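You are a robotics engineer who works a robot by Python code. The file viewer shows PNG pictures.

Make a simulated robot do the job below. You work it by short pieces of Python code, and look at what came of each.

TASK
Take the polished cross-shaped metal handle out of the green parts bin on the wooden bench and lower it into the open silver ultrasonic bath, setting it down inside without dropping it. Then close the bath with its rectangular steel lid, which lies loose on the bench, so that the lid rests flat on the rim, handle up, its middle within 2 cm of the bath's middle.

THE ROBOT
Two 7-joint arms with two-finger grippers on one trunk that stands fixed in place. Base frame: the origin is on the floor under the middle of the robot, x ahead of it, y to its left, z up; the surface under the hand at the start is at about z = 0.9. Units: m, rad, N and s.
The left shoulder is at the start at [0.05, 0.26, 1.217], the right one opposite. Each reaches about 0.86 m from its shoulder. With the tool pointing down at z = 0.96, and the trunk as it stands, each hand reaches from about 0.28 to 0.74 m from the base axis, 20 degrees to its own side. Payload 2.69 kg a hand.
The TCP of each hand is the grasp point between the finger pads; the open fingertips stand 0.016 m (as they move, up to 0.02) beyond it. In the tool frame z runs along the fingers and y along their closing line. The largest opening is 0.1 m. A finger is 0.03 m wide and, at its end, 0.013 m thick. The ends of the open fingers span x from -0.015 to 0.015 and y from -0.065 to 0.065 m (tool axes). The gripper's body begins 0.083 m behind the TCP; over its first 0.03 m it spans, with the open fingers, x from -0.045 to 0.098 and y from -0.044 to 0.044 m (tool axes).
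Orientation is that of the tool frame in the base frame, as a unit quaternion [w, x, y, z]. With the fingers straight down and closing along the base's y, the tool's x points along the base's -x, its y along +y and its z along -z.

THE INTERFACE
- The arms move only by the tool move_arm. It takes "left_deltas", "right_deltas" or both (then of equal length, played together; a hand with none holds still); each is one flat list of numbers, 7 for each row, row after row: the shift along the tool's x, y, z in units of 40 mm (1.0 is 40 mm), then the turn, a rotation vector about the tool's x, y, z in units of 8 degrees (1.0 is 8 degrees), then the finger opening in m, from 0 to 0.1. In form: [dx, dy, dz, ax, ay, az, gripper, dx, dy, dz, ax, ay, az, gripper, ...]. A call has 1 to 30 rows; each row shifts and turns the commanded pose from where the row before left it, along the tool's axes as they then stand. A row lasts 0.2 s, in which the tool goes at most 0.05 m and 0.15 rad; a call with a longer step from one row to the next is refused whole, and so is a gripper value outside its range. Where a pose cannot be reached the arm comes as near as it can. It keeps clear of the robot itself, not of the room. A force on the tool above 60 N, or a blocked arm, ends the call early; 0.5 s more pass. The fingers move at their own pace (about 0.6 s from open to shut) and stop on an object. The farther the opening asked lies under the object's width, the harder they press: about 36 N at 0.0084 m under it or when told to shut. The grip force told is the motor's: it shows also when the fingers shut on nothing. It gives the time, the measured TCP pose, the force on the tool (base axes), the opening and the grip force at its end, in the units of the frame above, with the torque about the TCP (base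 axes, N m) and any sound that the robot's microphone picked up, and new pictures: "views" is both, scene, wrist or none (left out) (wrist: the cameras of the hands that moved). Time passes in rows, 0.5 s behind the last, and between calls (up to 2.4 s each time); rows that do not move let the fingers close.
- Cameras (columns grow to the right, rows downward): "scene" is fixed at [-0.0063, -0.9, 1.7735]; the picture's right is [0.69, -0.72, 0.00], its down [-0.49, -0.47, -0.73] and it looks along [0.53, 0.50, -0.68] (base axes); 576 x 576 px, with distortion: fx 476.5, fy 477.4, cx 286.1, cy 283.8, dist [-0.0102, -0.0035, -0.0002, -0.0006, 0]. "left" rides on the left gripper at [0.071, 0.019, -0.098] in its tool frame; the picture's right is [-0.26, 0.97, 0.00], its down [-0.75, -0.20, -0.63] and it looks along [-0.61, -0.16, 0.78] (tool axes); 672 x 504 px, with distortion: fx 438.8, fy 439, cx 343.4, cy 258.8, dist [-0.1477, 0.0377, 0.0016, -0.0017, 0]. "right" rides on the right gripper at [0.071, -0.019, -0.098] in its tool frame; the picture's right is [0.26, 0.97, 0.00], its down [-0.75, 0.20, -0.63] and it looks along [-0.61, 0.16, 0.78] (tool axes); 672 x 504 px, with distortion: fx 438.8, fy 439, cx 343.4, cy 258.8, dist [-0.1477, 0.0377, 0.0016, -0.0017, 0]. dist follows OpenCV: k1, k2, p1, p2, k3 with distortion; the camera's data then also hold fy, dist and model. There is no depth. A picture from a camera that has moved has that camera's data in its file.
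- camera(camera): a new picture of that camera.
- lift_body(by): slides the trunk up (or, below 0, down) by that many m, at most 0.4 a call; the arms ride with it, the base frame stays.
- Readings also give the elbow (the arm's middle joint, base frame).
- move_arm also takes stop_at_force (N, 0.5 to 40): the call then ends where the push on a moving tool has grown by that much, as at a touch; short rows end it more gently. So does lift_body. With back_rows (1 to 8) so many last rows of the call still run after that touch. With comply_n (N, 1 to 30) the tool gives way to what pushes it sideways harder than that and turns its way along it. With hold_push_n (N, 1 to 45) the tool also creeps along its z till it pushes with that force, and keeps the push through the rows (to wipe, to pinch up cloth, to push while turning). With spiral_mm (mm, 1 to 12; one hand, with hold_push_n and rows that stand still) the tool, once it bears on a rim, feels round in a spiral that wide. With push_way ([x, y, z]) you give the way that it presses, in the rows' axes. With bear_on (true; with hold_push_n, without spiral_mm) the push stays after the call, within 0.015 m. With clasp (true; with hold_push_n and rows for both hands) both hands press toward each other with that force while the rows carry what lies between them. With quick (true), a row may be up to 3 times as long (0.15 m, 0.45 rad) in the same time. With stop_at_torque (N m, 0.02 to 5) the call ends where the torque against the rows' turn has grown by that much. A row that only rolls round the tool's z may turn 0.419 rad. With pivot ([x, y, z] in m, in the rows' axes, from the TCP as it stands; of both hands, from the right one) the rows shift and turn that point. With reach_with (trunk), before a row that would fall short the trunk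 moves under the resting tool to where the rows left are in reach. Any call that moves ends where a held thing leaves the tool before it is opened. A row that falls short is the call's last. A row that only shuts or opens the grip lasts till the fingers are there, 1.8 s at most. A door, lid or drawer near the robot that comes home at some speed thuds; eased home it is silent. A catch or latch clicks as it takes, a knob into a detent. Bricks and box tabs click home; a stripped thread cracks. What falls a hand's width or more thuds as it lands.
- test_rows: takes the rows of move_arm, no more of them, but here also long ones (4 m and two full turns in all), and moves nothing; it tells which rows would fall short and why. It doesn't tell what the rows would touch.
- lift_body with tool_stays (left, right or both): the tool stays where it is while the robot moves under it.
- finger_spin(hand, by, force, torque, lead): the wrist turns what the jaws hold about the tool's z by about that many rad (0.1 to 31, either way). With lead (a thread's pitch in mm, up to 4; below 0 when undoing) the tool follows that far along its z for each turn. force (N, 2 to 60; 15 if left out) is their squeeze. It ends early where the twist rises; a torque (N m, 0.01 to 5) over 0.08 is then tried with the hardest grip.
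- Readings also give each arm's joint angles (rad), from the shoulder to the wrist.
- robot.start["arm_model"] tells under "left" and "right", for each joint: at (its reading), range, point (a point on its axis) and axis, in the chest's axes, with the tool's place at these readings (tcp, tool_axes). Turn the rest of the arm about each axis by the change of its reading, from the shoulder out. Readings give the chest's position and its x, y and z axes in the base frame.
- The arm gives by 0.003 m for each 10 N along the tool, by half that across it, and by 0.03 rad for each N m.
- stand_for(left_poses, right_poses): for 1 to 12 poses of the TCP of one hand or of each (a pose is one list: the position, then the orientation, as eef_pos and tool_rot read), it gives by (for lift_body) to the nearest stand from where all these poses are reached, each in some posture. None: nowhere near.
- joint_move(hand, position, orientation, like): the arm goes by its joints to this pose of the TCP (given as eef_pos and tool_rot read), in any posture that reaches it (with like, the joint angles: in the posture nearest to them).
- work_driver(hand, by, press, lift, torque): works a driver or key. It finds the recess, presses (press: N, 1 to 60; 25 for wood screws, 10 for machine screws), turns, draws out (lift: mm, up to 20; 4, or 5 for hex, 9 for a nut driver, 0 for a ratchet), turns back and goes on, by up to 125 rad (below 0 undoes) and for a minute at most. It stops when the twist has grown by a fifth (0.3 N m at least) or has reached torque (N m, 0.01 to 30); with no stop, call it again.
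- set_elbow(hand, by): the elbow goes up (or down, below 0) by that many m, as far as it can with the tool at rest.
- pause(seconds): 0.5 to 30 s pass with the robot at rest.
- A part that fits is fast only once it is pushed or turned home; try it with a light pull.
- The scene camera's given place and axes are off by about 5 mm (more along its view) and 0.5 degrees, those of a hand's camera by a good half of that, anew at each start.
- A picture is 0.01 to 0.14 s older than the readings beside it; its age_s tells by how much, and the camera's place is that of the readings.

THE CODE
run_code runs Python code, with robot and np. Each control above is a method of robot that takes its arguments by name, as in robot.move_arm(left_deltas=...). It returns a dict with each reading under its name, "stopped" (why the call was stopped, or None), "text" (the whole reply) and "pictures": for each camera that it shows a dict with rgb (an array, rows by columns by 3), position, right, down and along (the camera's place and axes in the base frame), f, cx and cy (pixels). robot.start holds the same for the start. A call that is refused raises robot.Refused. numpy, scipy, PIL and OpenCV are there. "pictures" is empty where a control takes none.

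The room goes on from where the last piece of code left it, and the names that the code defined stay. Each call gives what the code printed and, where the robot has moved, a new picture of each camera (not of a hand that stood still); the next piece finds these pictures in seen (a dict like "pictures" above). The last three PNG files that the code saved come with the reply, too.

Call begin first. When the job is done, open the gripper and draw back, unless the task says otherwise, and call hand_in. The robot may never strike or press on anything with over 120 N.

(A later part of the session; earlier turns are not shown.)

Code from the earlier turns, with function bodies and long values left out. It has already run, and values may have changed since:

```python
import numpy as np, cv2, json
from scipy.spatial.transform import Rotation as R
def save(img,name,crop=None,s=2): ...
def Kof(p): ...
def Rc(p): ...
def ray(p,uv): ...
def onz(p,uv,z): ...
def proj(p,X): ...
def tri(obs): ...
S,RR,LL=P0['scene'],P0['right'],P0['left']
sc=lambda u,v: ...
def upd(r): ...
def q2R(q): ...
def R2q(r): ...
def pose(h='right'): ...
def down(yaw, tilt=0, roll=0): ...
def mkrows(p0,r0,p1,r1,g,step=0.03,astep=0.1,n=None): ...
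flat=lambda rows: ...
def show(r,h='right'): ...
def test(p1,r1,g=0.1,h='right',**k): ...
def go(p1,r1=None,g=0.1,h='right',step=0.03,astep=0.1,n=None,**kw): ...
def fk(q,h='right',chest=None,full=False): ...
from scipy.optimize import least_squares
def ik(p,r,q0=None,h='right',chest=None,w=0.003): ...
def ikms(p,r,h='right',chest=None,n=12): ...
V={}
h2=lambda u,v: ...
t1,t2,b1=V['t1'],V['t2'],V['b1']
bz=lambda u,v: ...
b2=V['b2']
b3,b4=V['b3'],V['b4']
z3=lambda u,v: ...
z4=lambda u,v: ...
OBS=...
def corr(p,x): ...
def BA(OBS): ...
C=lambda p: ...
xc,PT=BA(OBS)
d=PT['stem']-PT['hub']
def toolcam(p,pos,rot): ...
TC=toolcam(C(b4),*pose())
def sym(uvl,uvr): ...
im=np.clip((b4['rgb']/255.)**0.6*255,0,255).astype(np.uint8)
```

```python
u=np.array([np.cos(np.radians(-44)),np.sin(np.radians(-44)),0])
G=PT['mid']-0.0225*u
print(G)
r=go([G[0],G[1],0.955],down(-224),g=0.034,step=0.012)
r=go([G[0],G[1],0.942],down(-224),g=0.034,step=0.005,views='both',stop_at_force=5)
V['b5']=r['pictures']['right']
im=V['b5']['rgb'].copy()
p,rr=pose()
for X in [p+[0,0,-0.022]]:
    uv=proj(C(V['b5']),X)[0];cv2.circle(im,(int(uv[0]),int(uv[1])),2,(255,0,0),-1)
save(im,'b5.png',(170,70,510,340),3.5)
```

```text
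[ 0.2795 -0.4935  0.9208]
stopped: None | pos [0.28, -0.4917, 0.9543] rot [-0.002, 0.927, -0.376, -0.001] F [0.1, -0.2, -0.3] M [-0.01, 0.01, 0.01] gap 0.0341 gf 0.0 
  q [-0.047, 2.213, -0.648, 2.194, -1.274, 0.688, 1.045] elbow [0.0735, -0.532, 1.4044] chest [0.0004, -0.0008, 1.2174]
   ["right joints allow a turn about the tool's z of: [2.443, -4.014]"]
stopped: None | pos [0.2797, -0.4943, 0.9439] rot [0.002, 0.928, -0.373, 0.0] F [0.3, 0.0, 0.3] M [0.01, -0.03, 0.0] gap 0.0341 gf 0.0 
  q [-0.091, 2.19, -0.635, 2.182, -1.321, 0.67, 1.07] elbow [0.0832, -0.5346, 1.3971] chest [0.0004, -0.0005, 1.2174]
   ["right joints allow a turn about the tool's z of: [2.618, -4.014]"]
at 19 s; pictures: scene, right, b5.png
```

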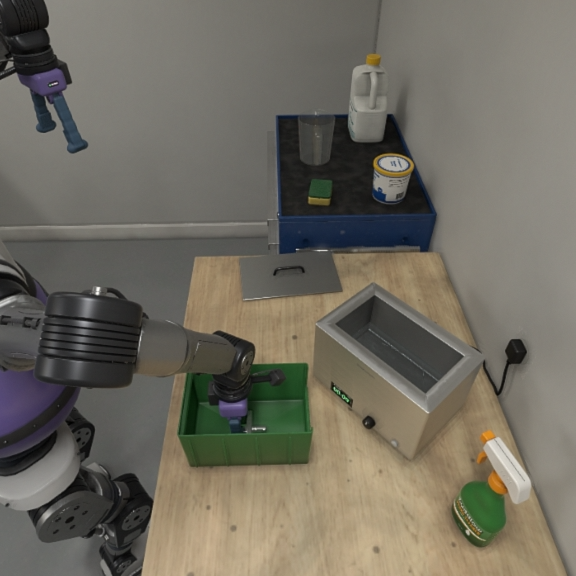

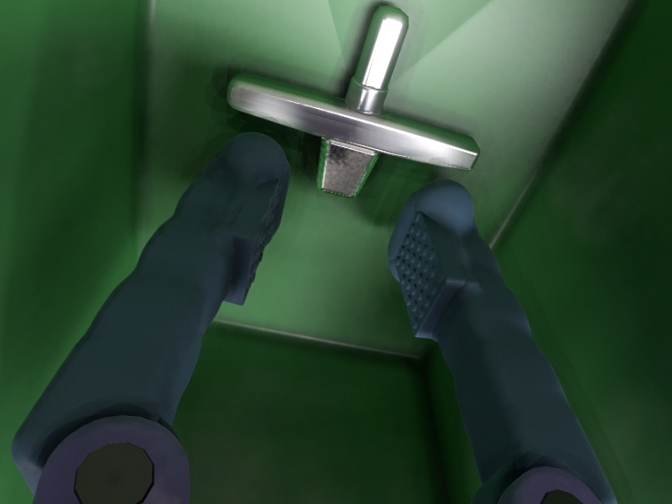

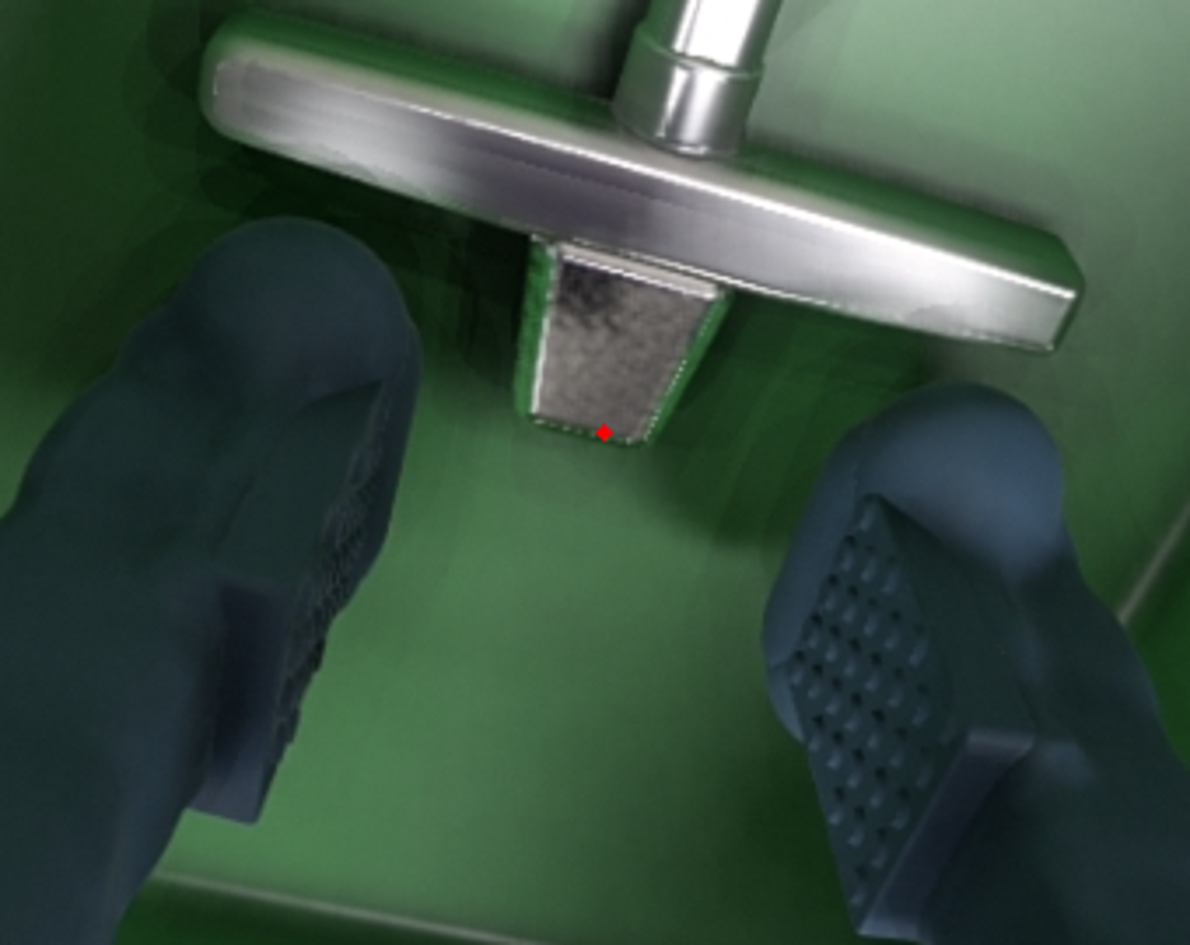

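```python
def rel(dp,g,h='right',n=None,step=0.01,**kw):
    p,rr=pose(h); return go(p+np.array(dp),rr,g=g,h=h,n=n,step=step,**kw)
r=rel([0,0,-0.024],0.034,step=0.0012,stop_at_force=3,views='wrist')
V['b6']=r['pictures']['right']
save(V['b6']['rgb'],'b6.png',(170,50,510,320),3.5)
```

```text
stopped: stopped in row 20 (right hand): the force on the tool changed by as much as was asked; the commanded pose now lies on the row's line, as far along as the tool got | pos [0.282, -0.4955, 0.9237] rot [0.002, 0.928, -0.373, 0.0] F [0.4, -0.5, 0.3] M [0.0, 0.01, 0.01] gap 0.0341 gf 0.0 
  q [-0.154, 2.15, -0.616, 2.164, -1.388, 0.642, 1.117] elbow [0.0934, -0.543, 1.3832] chest [0.0002, -0.0006, 1.2174]
   ["right joints allow a turn about the tool's z of: [2.618, -4.014]", "stopped in row 20 (right hand): the force on the tool changed by as much as was asked; the commanded pose now lies on the row's line, as far along as the tool got"]
at 24 s; pictures: scene, right, b6.png
```

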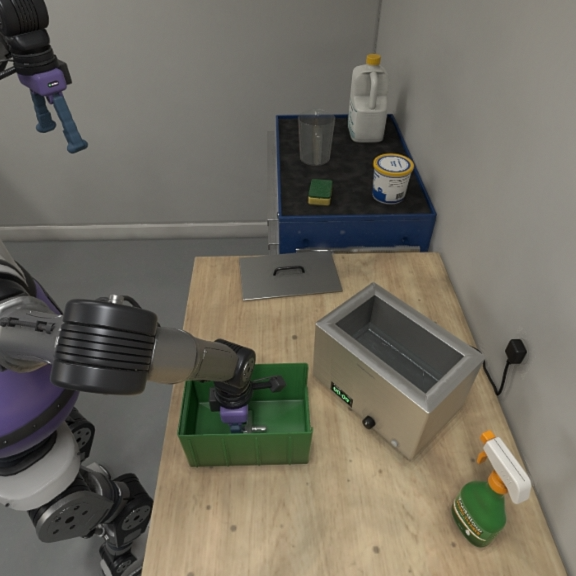

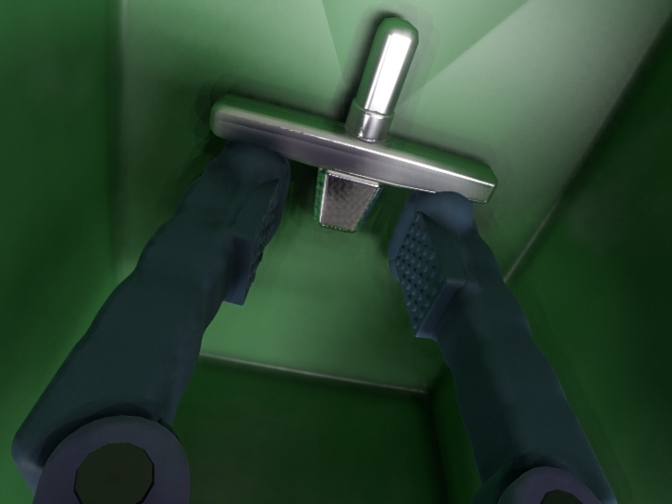

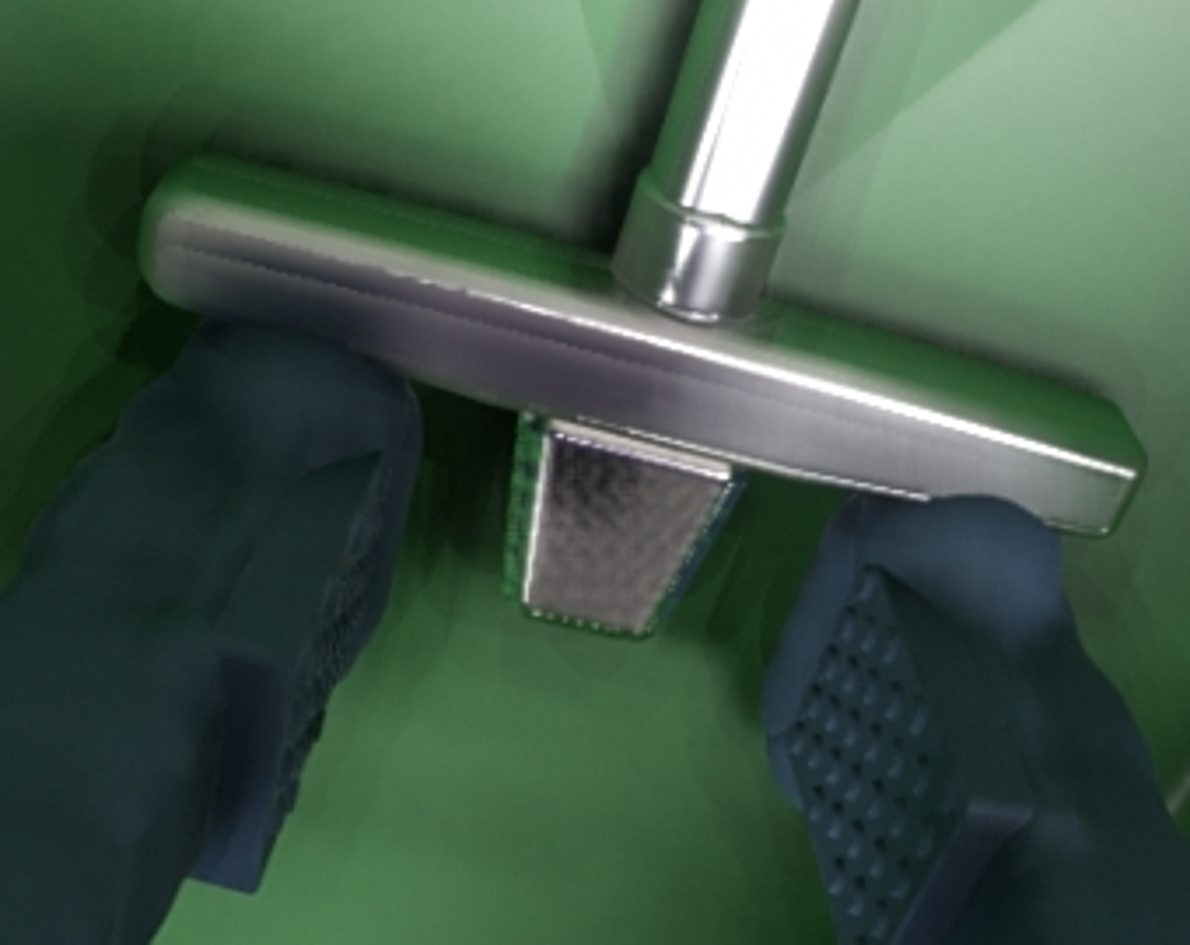

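```python
def rows_still(gs): return flat([[0,0,0,0,0,0,g] for g in gs])
rows=[[0,0,-0.0006/0.04,0,0,0,0.034]]+[[0,0,0,0,0,0,g] for g in (0.030,0.026,0.022,0.018,0.014,0.010,0.005,0.0,0.0,0.0,0.0)]
r=upd(robot.move_arm(right_deltas=flat(rows),views='wrist'));show(r)
V['b7']=r['pictures']['right']
save(V['b7']['rgb'],'b7.png',(170,50,510,320),3.5)
```

```text
stopped: None | pos [0.2799, -0.4954, 0.9245] rot [0.002, 0.928, -0.373, -0.001] F [0.1, -0.3, -0.2] M [-0.01, 0.02, -0.01] gap 0.0176 gf 33.9 
  q [-0.15, 2.152, -0.618, 2.164, -1.384, 0.644, 1.115] elbow [0.0905, -0.5422, 1.3842] chest [0.0003, -0.0007, 1.2174]
   ["right joints allow a turn about the tool's z of: [2.618, -4.014]"]
at 26 s; pictures: scene, right, b7.png
```

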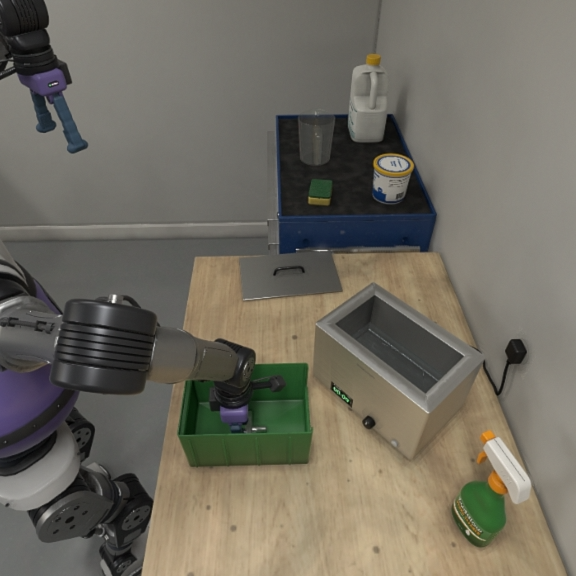

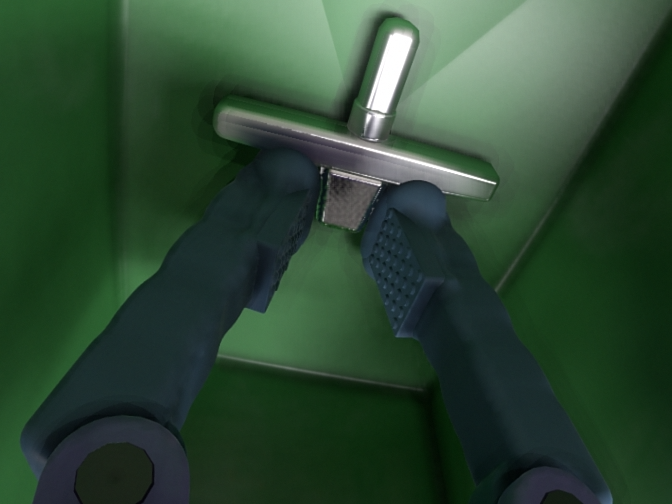

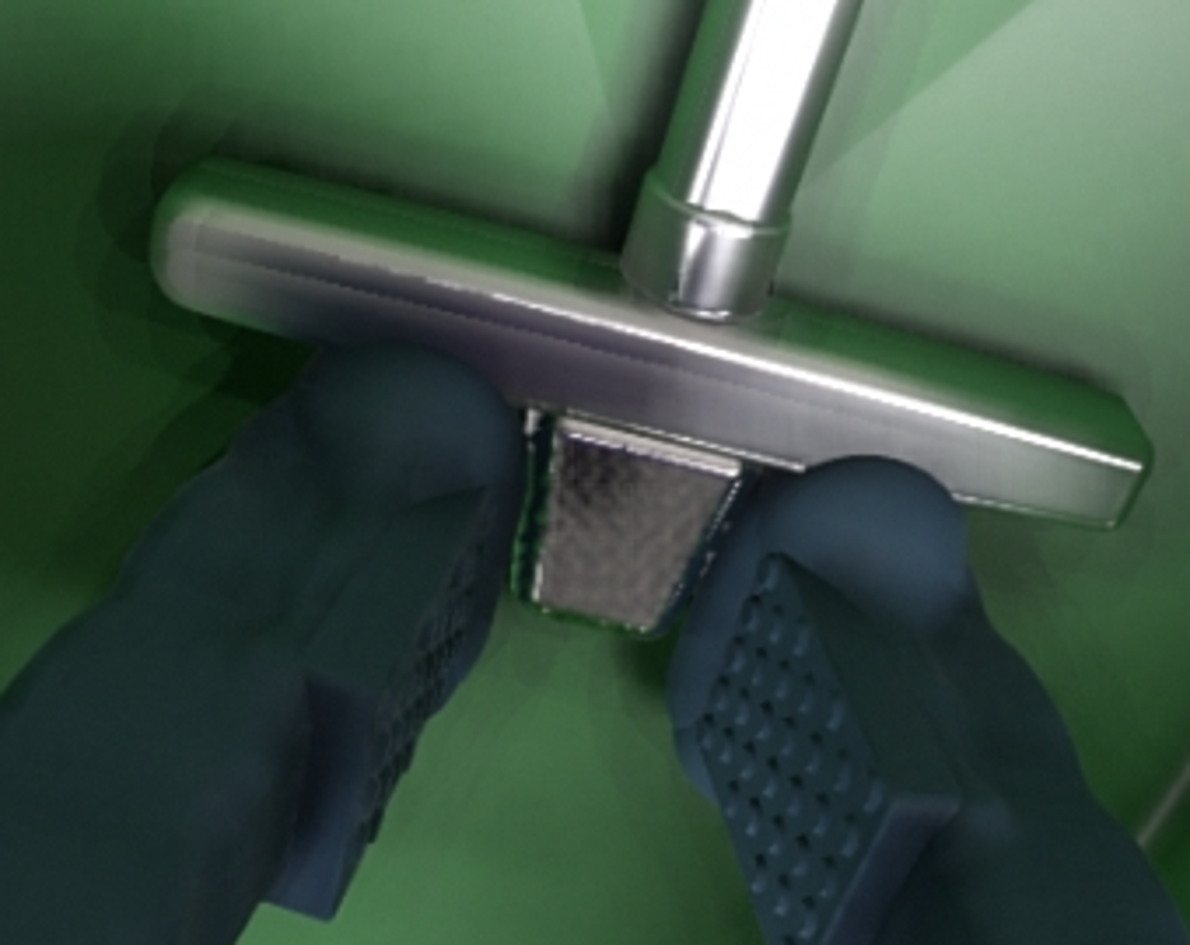

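```python
r=upd(robot.pause(seconds=1.5));show(r)
r=rel([0,0,0.008],0.0,step=0.002,views='wrist');a=r['pictures']['right']['rgb']
r=upd(robot.pause(seconds=4));show(r)
b=robot.camera(camera='right')['pictures']['right']['rgb']
ims=[V['b7']['rgb'],a,b]
save(np.concatenate([i[0:260,200:520] for i in ims],1),'cmp.png',None,1.6)
```

```text
stopped: None | pos [0.2798, -0.4954, 0.9245] rot [0.002, 0.928, -0.373, -0.001] F [-0.9, -1.7, 0.0] M [-0.02, 0.01, -0.06] gap 0.0176 gf 33.4 
  q [-0.15, 2.152, -0.618, 2.164, -1.384, 0.644, 1.115] elbow [0.0905, -0.5422, 1.3842] chest [0.0003, -0.0007, 1.2174]
stopped: None | pos [0.2816, -0.4949, 0.9324] rot [0.002, 0.928, -0.372, -0.001] F [0.9, 0.2, -0.7] M [0.02, 0.02, 0.02] gap 0.0176 gf 34.0 
  q [-0.126, 2.166, -0.623, 2.171, -1.356, 0.656, 1.094] elbow [0.0884, -0.5392, 1.3872] chest [0.0003, -0.0007, 1.2174]
   ["right joints allow a turn about the tool's z of: [2.618, -4.014]"]
stopped: None | pos [0.2815, -0.4949, 0.9321] rot [0.002, 0.928, -0.373, -0.001] F [-0.2, 0.1, -0.9] M [0.03, 0.02, -0.01] gap 0.0176 gf 33.7 
  q [-0.126, 2.166, -0.623, 2.171, -1.356, 0.656, 1.094] elbow [0.0884, -0.5392, 1.3872] chest [0.0004, -0.0008, 1.2174]
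at 33 s; pictures: scene, right, cmp.png
```

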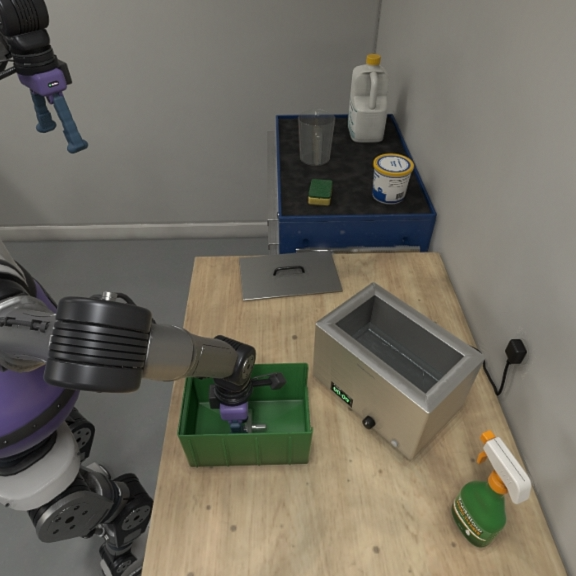

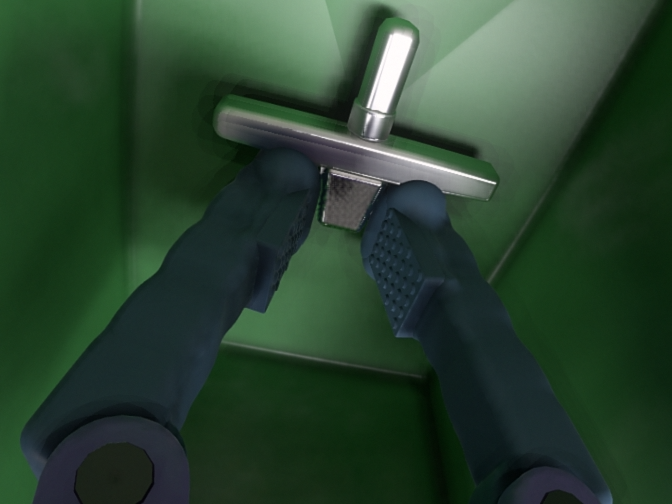

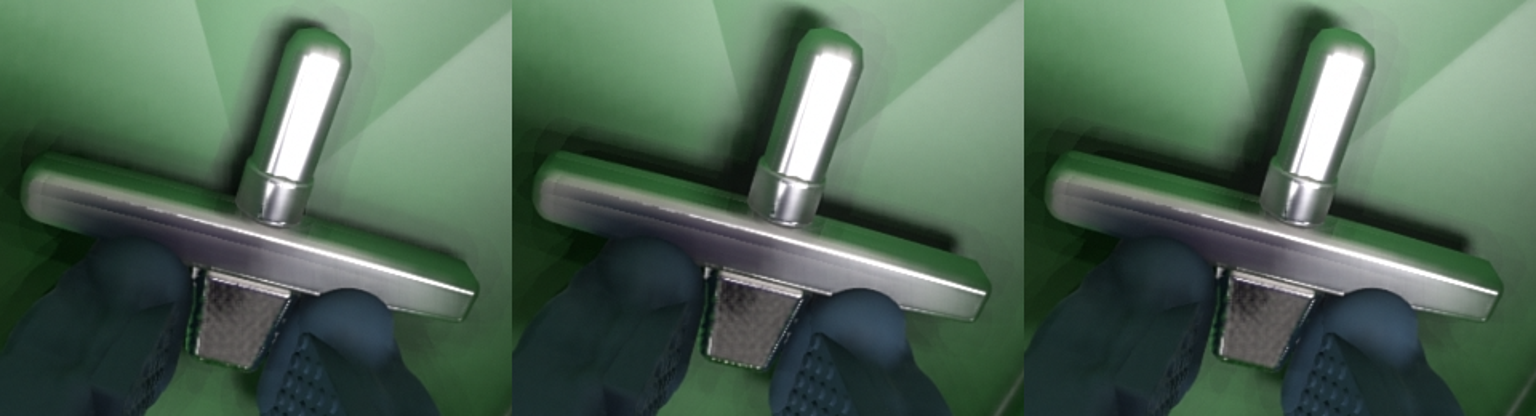

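```python
p,rr=pose()
r=go([p[0]+0.005,p[1]-0.005,1.15],down(-224),g=0.0,step=0.012,views='wrist')
def testpath(wps,g=0.0,h='right',**kw):
    p0,r0=pose(h);rows=[]
    for p1,r1,n in wps:
        rows+=mkrows(p0,r0,p1,r1,g,n=n);p0,r0=np.array(p1,float),r1
    return robot.test_rows(**{h+'_deltas':flat(rows)})['text'].split('\n')[0]
bc=np.mean([PT[k] for k in('ia','ib','ic','id')],0);print('bath centre',bc)
ub=(PT['ic']+PT['id']-PT['ia']-PT['ib']);ub[2]=0;print(np.linalg.norm(ub)/2);ub/=np.linalg.norm(ub);yb=np.degrees(np.arctan2(ub[1],ub[0]));print(yb)
for s in(-0.047,-0.04,-0.03):
  for t in(0,3,6):
    T=bc+s*ub
    print(s,t,T,testpath([([T[0],T[1],1.14],down(yb+180,t),10),([T[0],T[1],0.985],down(yb+180,t),10)]))
```

```text
stopped: None | pos [0.2858, -0.499, 1.151] rot [0.002, 0.928, -0.373, -0.001] F [0.4, 0.1, -1.0] M [0.01, -0.02, -0.01] gap 0.0176 gf 33.4 
  q [0.445, 2.318, -0.489, 2.08, -0.948, 1.333, 0.846] elbow [-0.028, -0.5113, 1.4201] chest [0.0002, -0.0009, 1.2176]
   ["right joints allow a turn about the tool's z of: [2.269, -4.014]"]
bath centre [ 0.5585 -0.6554  1.0806]
0.21683824225599588
-93.5455364175541
-0.047 0 [ 0.5614 -0.6085  1.0806] every row is in reach
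-0.047 3 [ 0.5614 -0.6085  1.0806] every row is in reach
-0.047 6 [ 0.5614 -0.6085  1.0806] every row is in reach
-0.04 0 [ 0.5609 -0.6155  1.0806] every row is in reach
-0.04 3 [ 0.5609 -0.6155  1.0806] every row is in reach
-0.04 6 [ 0.5609 -0.6155  1.0806] every row is in reach
-0.03 0 [ 0.5603 -0.6255  1.0806] every row is in reach
-0.03 3 [ 0.5603 -0.6255  1.0806] every row is in reach
-0.03 6 [ 0.5603 -0.6255  1.0806] every row is in reach
at 37 s; pictures: scene, right
```

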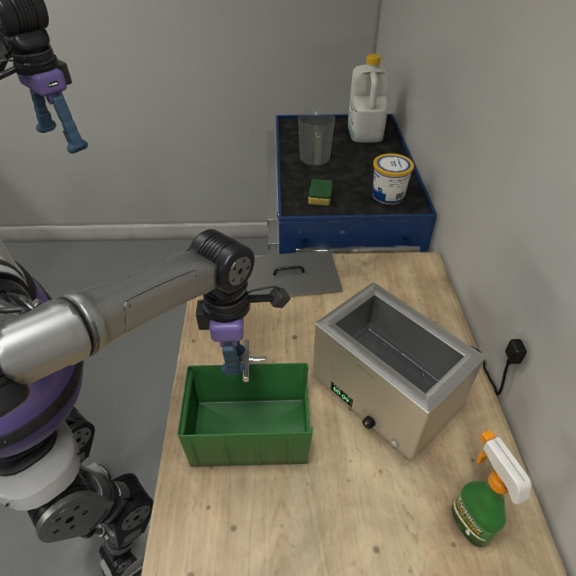

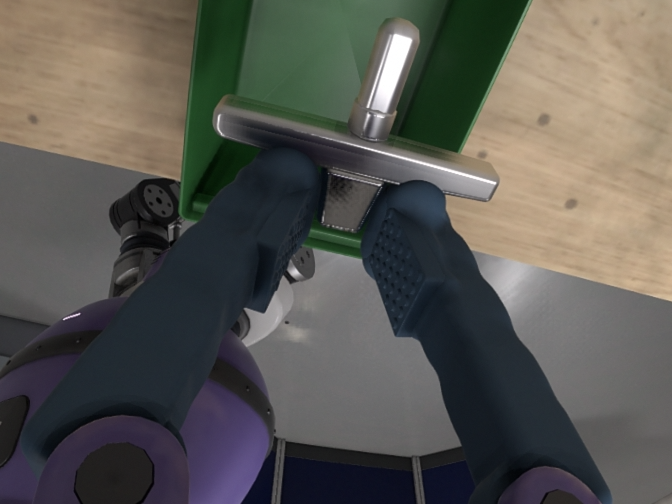

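```python
T=bc-0.04*ub
r=go([T[0],T[1],1.145],down(yb+180),g=0.0,step=0.013,views='both')
V['t3']=r['pictures']['right']
im=V['t3']['rgb'].copy()
for k in('ia','ib','ic','id'):
    uv=proj(C(V['t3']),PT[k])[0];print(k,uv);cv2.circle(im,(int(round(uv[0])),int(round(uv[1]))),2,(255,0,0),-1)
save(im,'t3.png',None,2)
```

```text
stopped: None | pos [0.5613, -0.6163, 1.146] rot [0.002, -0.685, 0.729, -0.002] F [-0.5, -1.2, -0.9] M [0.01, -0.02, 0.01] gap 0.0176 gf 33.7 
  q [-0.993, 2.463, 0.209, 0.55, -0.534, 1.538, 1.166] elbow [0.2774, -0.4612, 1.341] chest [0.0003, -0.0007, 1.2176]
   ["right joints allow a turn about the tool's z of: [1.92, -4.189]"]
ia [419.8837 293.6919]
ib [184.1022 243.9801]
ic [  202.7235 -1049.1629]
id [ 752.964  -354.7791]
at 43 s; pictures: scene, right, t3.png
```

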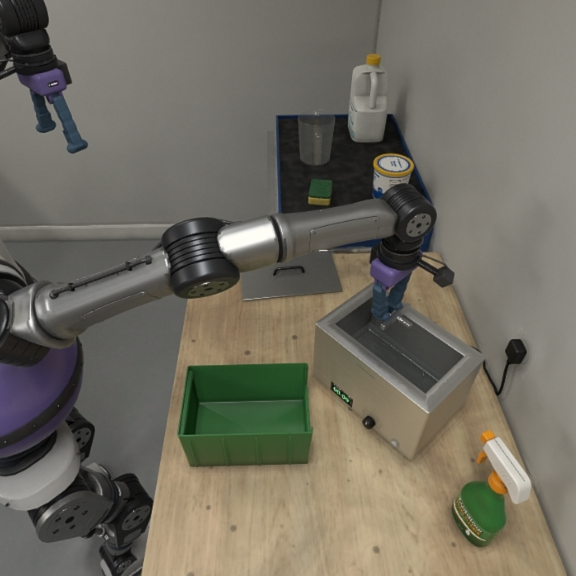

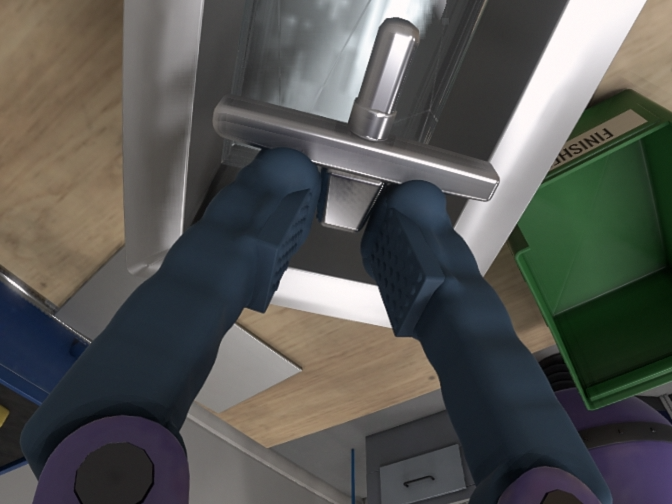

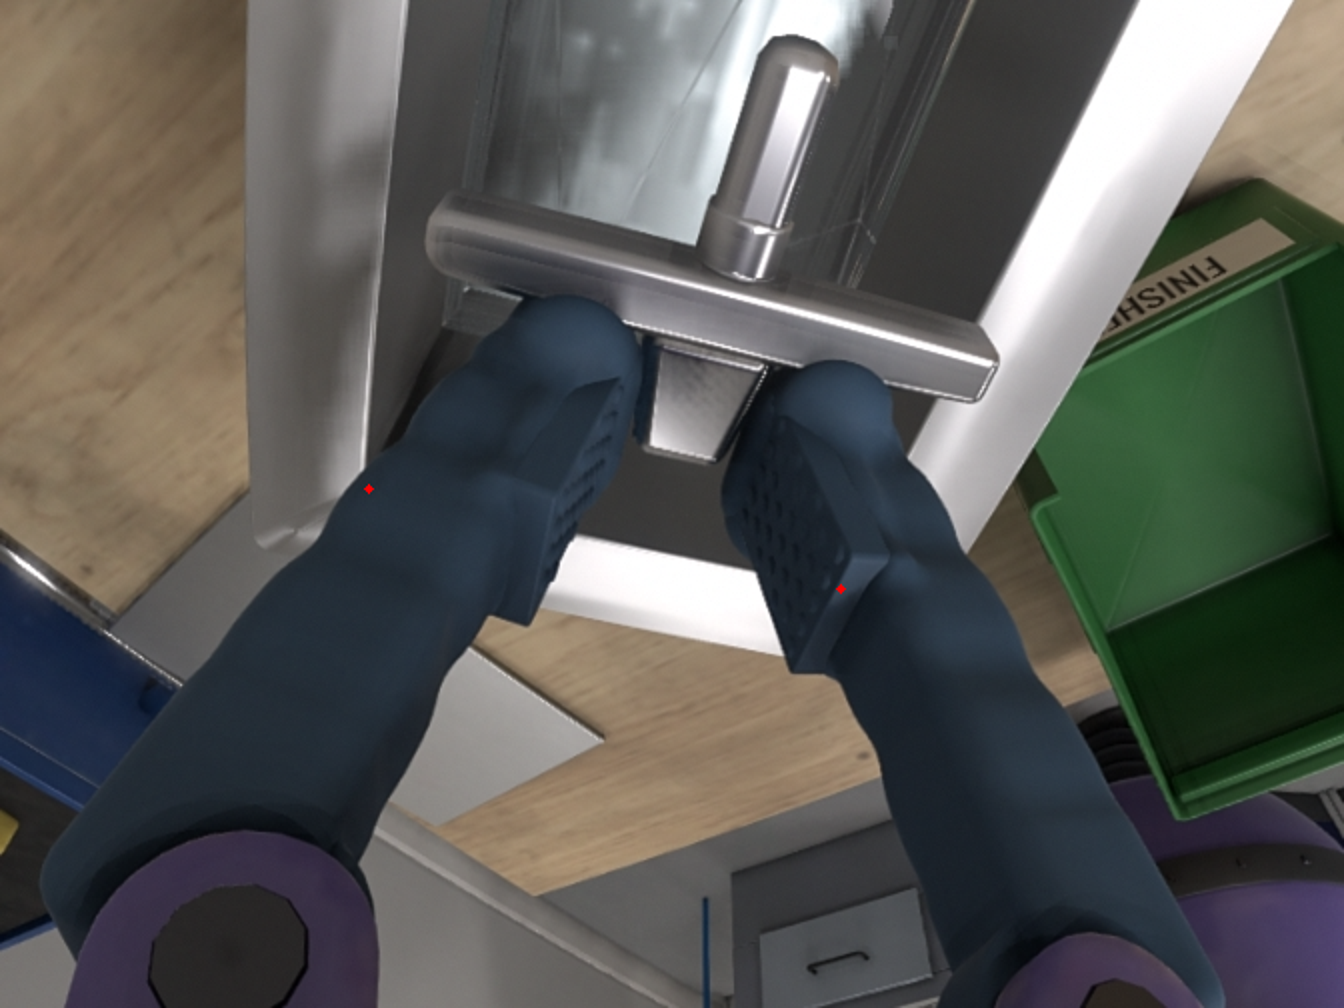

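```python
r=go([T[0],T[1],1.02],down(yb+180),g=0.0,step=0.005,views='both',stop_at_force=5)
V['t4']=r['pictures']['right']
save(r['pictures']['scene']['rgb'],'s.png',(300,220,500,420),5)
```

```text
stopped: None | pos [0.561, -0.6164, 1.0199] rot [0.002, -0.685, 0.729, -0.002] F [0.6, -0.5, -0.9] M [0.01, -0.01, 0.01] gap 0.0176 gf 33.6 
  q [-1.122, 2.407, 0.209, 0.726, -0.517, 1.255, 1.203] elbow [0.2834, -0.4782, 1.3082] chest [0.0005, -0.0009, 1.2176]
   ["right joints allow a turn about the tool's z of: [1.92, -4.189]"]
at 48 s; pictures: scene, right, s.png
```

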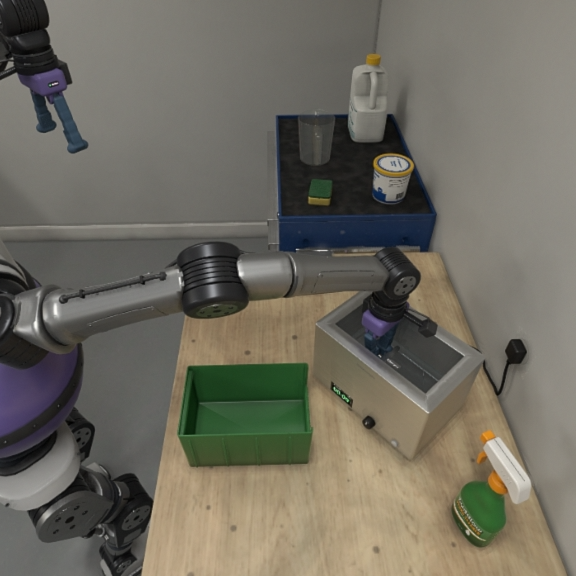

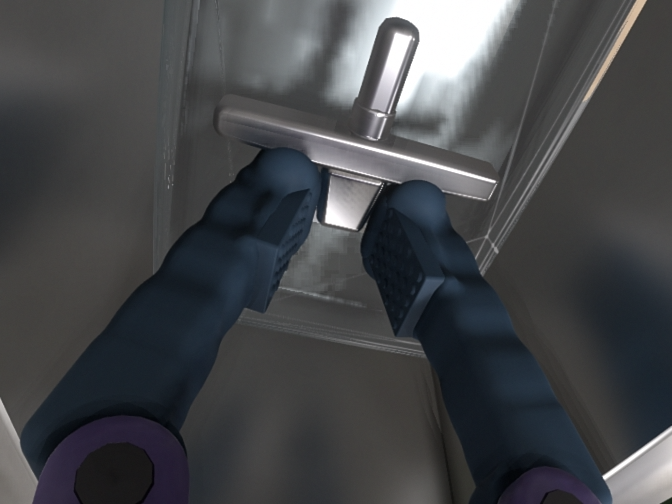

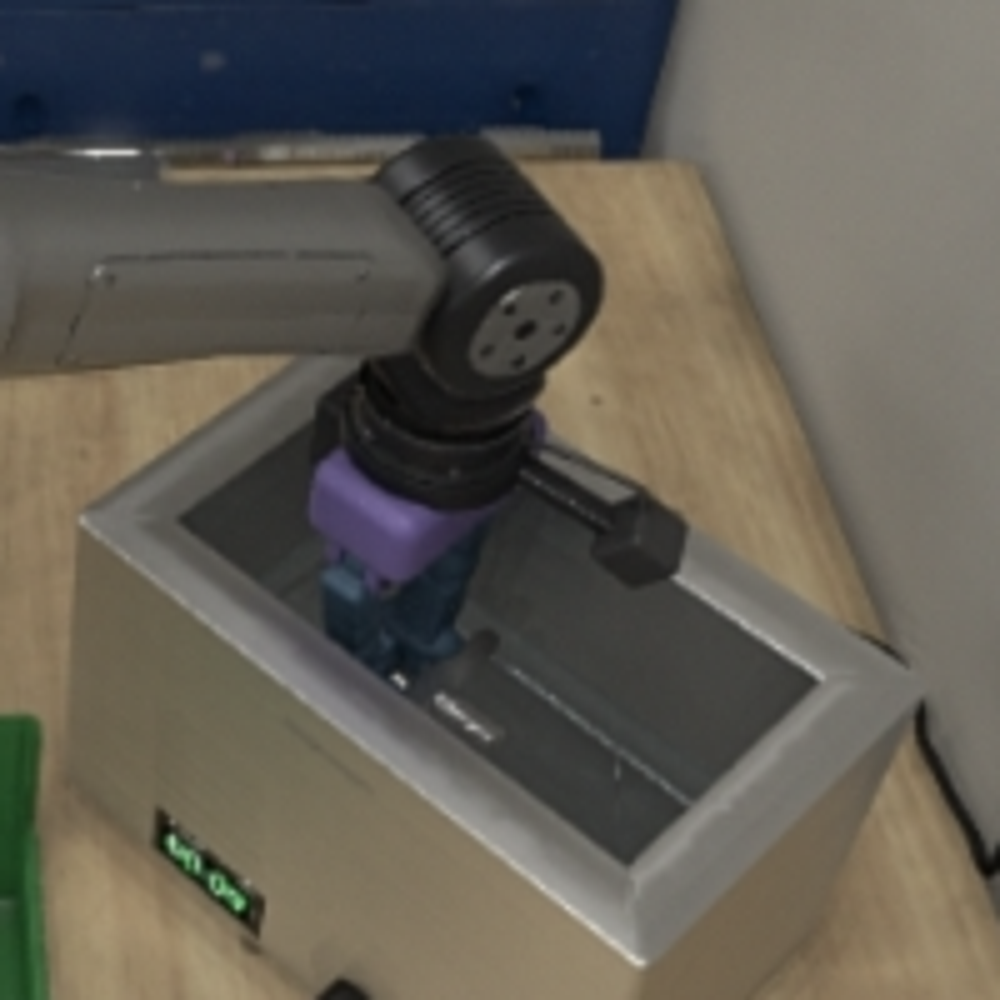

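```python
print(test([T[0],T[1],0.975],down(yb+180),g=0.0,step=0.0015))
r=go([T[0],T[1],0.975],down(yb+180),g=0.0,step=0.0015,views='both',stop_at_force=3)
V['t5']=r['pictures']['right']
save(r['pictures']['scene']['rgb'],'s.png',(300,220,500,420),5)
```

```text
right hand would fall short: row 20, 28 (row 20: joint 1 at its end (1 is at the shoulder); short by 0.003 m and 0.0 rad; another posture of the arm reaches the last pose; with reach_with the robot looks for a place from which the rows are in reach)
stopped: None | pos [0.5597, -0.6181, 0.9894] rot [0.0, -0.685, 0.729, -0.006] F [0.1, 0.7, -1.3] M [0.03, 0.01, -0.01] gap 0.0176 gf 33.8 
  q [-1.168, 2.466, 0.044, 0.744, -0.321, 1.161, 1.14] elbow [0.2952, -0.4665, 1.3005] chest [0.0006, -0.0007, 1.219]
   ['right hand out of reach, approached as far as the arm can: row 27 (row 27: joint 1 at its end (1 is at the shoulder); short by 0.003 m and 0.0 rad)', "right joints allow a turn about the tool's z of: [1.92, -4.189]"]
at 54 s; pictures: scene, right, s.png
```

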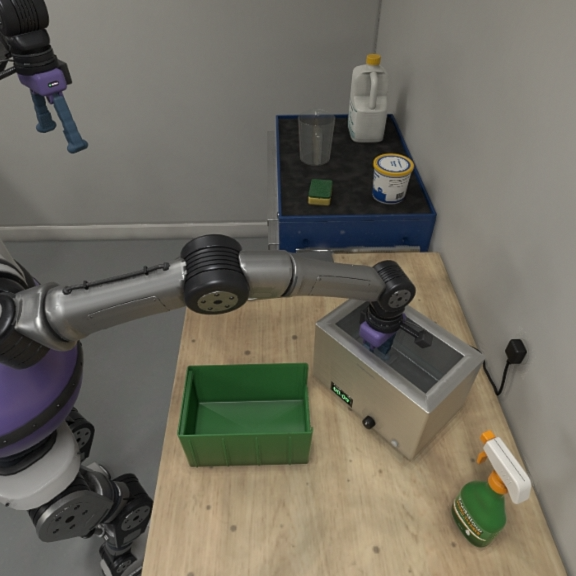

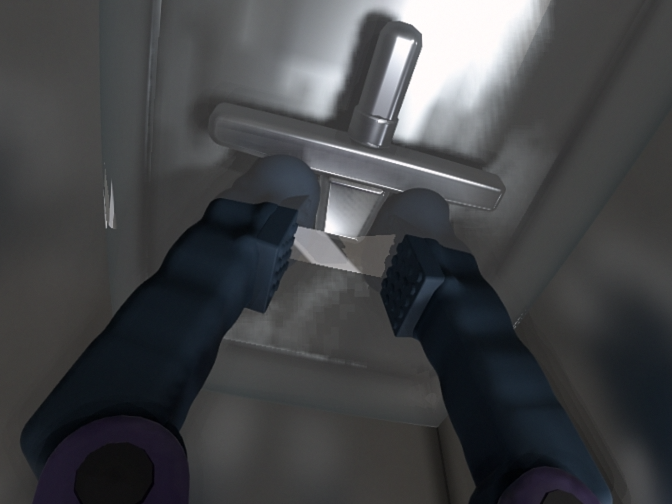

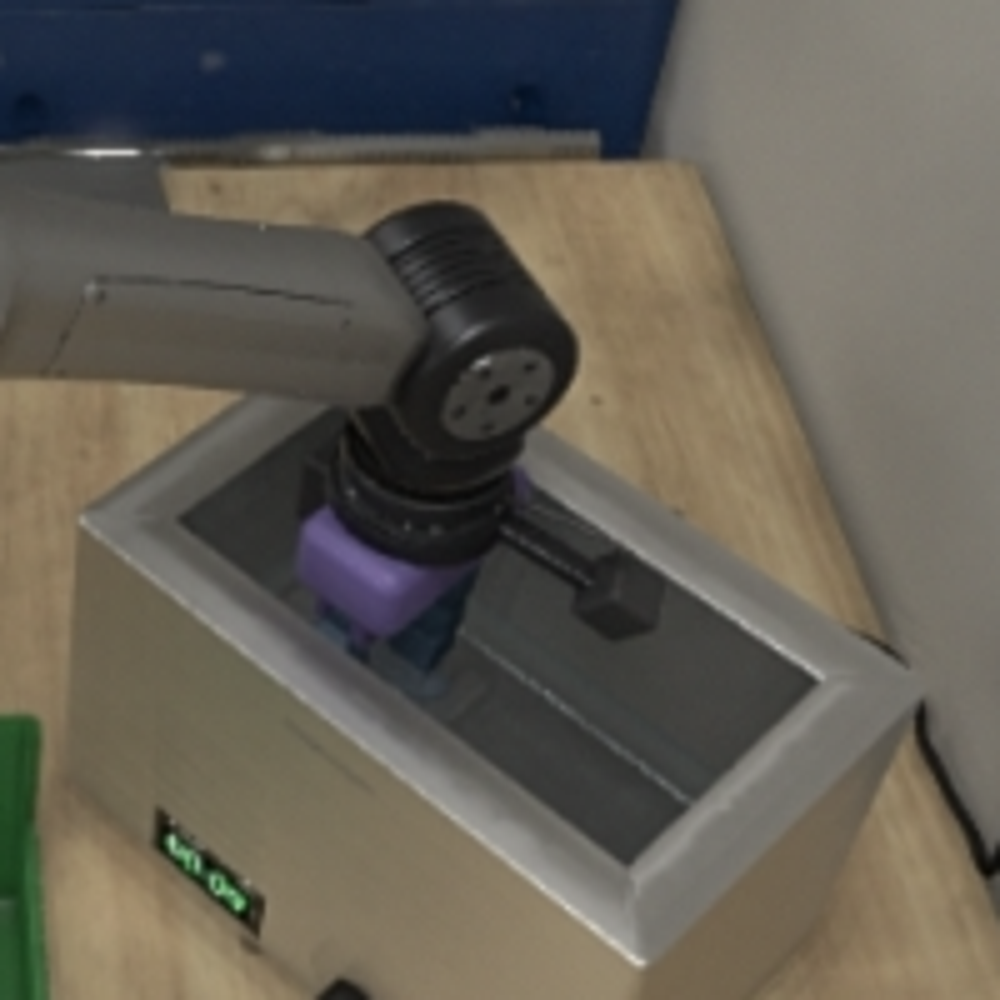

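```python
r=rel([0,0,0.016],0.0,step=0.003)
r=upd(robot.lift_body(by=-0.06,tool_stays='right'));show(r)
```

```text
stopped: None | pos [0.561, -0.6158, 1.0065] rot [0.0, -0.685, 0.729, -0.006] F [1.1, 0.1, -1.0] M [0.04, 0.04, 0.0] gap 0.0176 gf 33.5 
  q [-1.129, 2.45, 0.077, 0.752, -0.38, 1.192, 1.162] elbow [0.2895, -0.4713, 1.3111] chest [0.0003, -0.0015, 1.2181]
   ["right joints allow a turn about the tool's z of: [1.92, -4.189]"]
stopped: None | pos [0.5591, -0.6167, 1.0075] rot [-0.001, -0.685, 0.729, -0.006] F [-0.6, -0.4, -1.3] M [0.03, 0.02, -0.01] gap 0.0176 gf 33.6 
  q [-1.021, 2.456, 0.08, 0.733, -0.431, 1.307, 1.176] elbow [0.28, -0.4692, 1.2747] chest [-0.0002, -0.0, 1.1577]
at 57 s; pictures: scene, right, left
```

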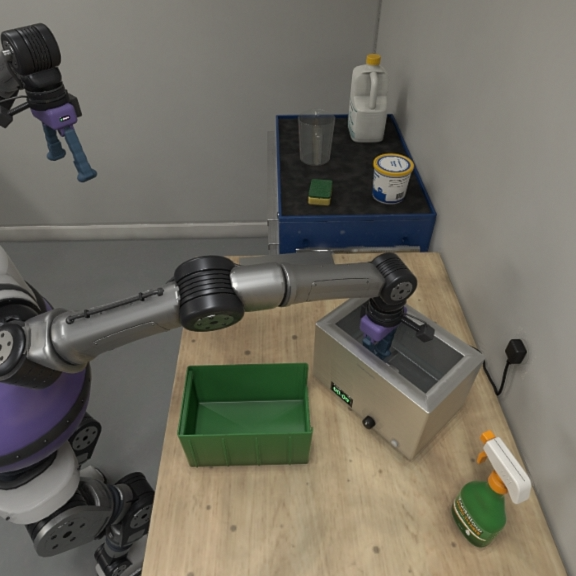

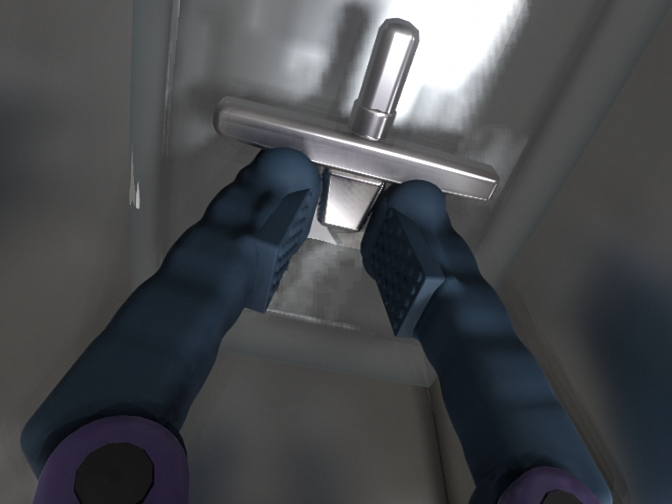

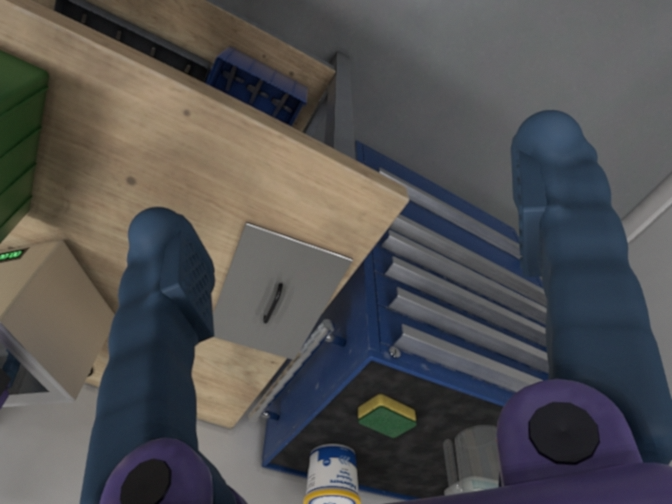

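```python
tt=test([T[0],T[1],0.970],down(yb+180),g=0.0,step=0.0013);print(tt)
if tt.startswith('every'):
    r=go([T[0],T[1],0.970],down(yb+180),g=0.0,step=0.0013,views='both',stop_at_force=3)
    V['t5']=r['pictures']['right']
    save(r['pictures']['scene']['rgb'],'s.png',(300,220,500,420),5)
    r=upd(robot.pause(seconds=1.5));show(r)
```

```text
every row is in reach
stopped: stopped in row 21 (right hand): the force on the tool changed by as much as was asked; the commanded pose now lies on the row's line, as far along as the tool got | pos [0.5609, -0.6151, 0.9819] rot [0.004, -0.684, 0.729, -0.006] F [0.9, -0.5, 0.4] M [-0.04, 0.01, -0.01] gap 0.0176 gf 34.1 
  q [-1.07, 2.449, 0.096, 0.74, -0.417, 1.258, 1.175] elbow [0.2844, -0.4649, 1.2663] chest [-0.0002, 0.0001, 1.1577]
   ["right joints allow a turn about the tool's z of: [1.92, -4.189]", "stopped in row 21 (right hand): the force on the tool changed by as much as was asked; the commanded pose now lies on the row's line, as far along as the tool got"]
stopped: None | pos [0.5609, -0.6152, 0.9819] rot [0.004, -0.684, 0.729, -0.006] F [0.9, -0.2, 0.5] M [0.01, 0.04, -0.04] gap 0.0176 gf 33.9 
  q [-1.07, 2.449, 0.096, 0.74, -0.417, 1.258, 1.175] elbow [0.2844, -0.4649, 1.2663] chest [-0.0002, 0.0001, 1.1577]
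at 63 s; pictures: scene, right, s.png
```

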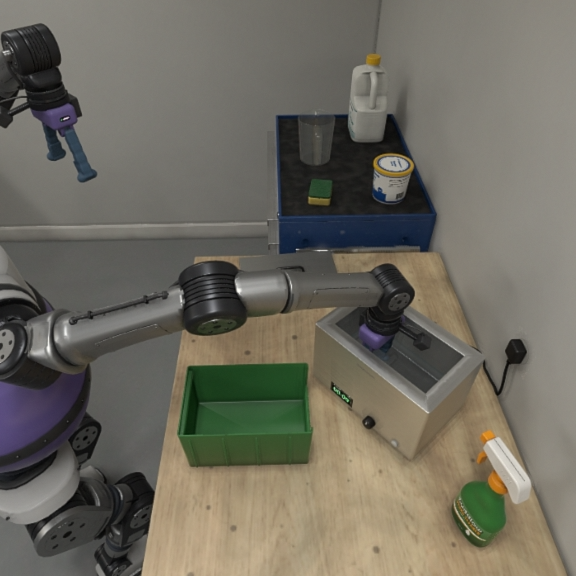

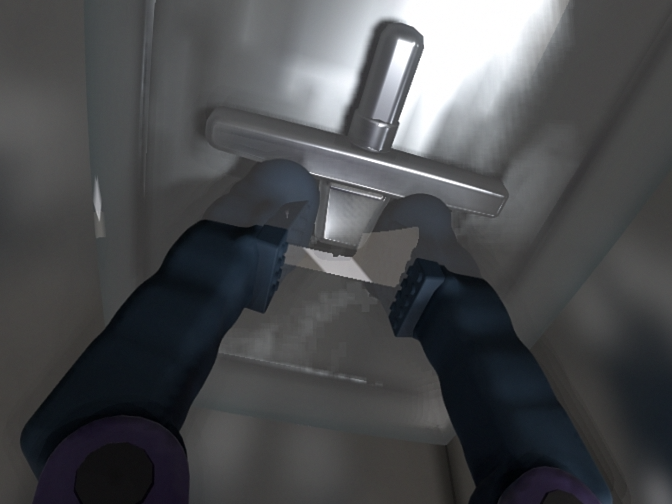

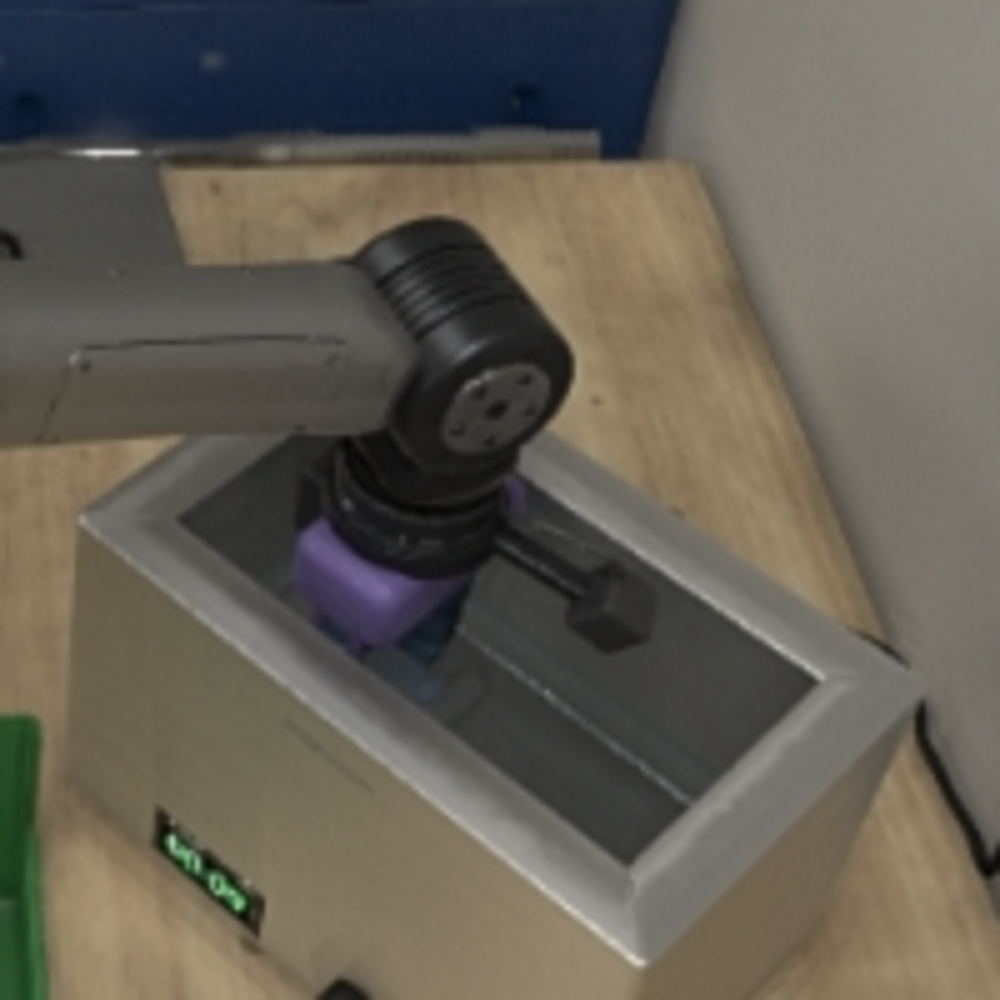

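```python
r=upd(robot.move_arm(right_deltas=rows_still([0.012,0.016,0.02,0.024,0.028,0.032,0.032,0.032]),views='wrist'));show(r)
a=r['pictures']['right']['rgb']
r=rel(np.array([0,0,0.02])-0.002*ub,0.032,step=0.002,views='wrist')
b=r['pictures']['right']['rgb']
save(np.concatenate([i[0:340,170:540] for i in (a,b)],1),'cmp.png',None,2)
```

```text
stopped: None | pos [0.5614, -0.6146, 0.9823] rot [0.003, -0.684, 0.729, -0.005] F [-0.8, 0.6, 0.5] M [0.01, 0.01, -0.01] gap 0.0324 gf 0.1 
  q [-1.072, 2.45, 0.096, 0.737, -0.417, 1.262, 1.175] elbow [0.2831, -0.4719, 1.2641] chest [-0.0002, 0.0001, 1.1577]
   ["right joints allow a turn about the tool's z of: [1.92, -4.189]"]
stopped: None | pos [0.561, -0.6126, 1.0011] rot [0.003, -0.684, 0.729, -0.005] F [-0.4, -0.3, -0.1] M [0.0, -0.01, -0.04] gap 0.0324 gf 0.1 
  q [-1.037, 2.459, 0.087, 0.731, -0.421, 1.299, 1.178] elbow [0.2825, -0.4655, 1.2734] chest [-0.0002, 0.0001, 1.1577]
   ["right joints allow a turn about the tool's z of: [1.92, -4.363]"]
at 68 s; pictures: scene, right, cmp.png
```

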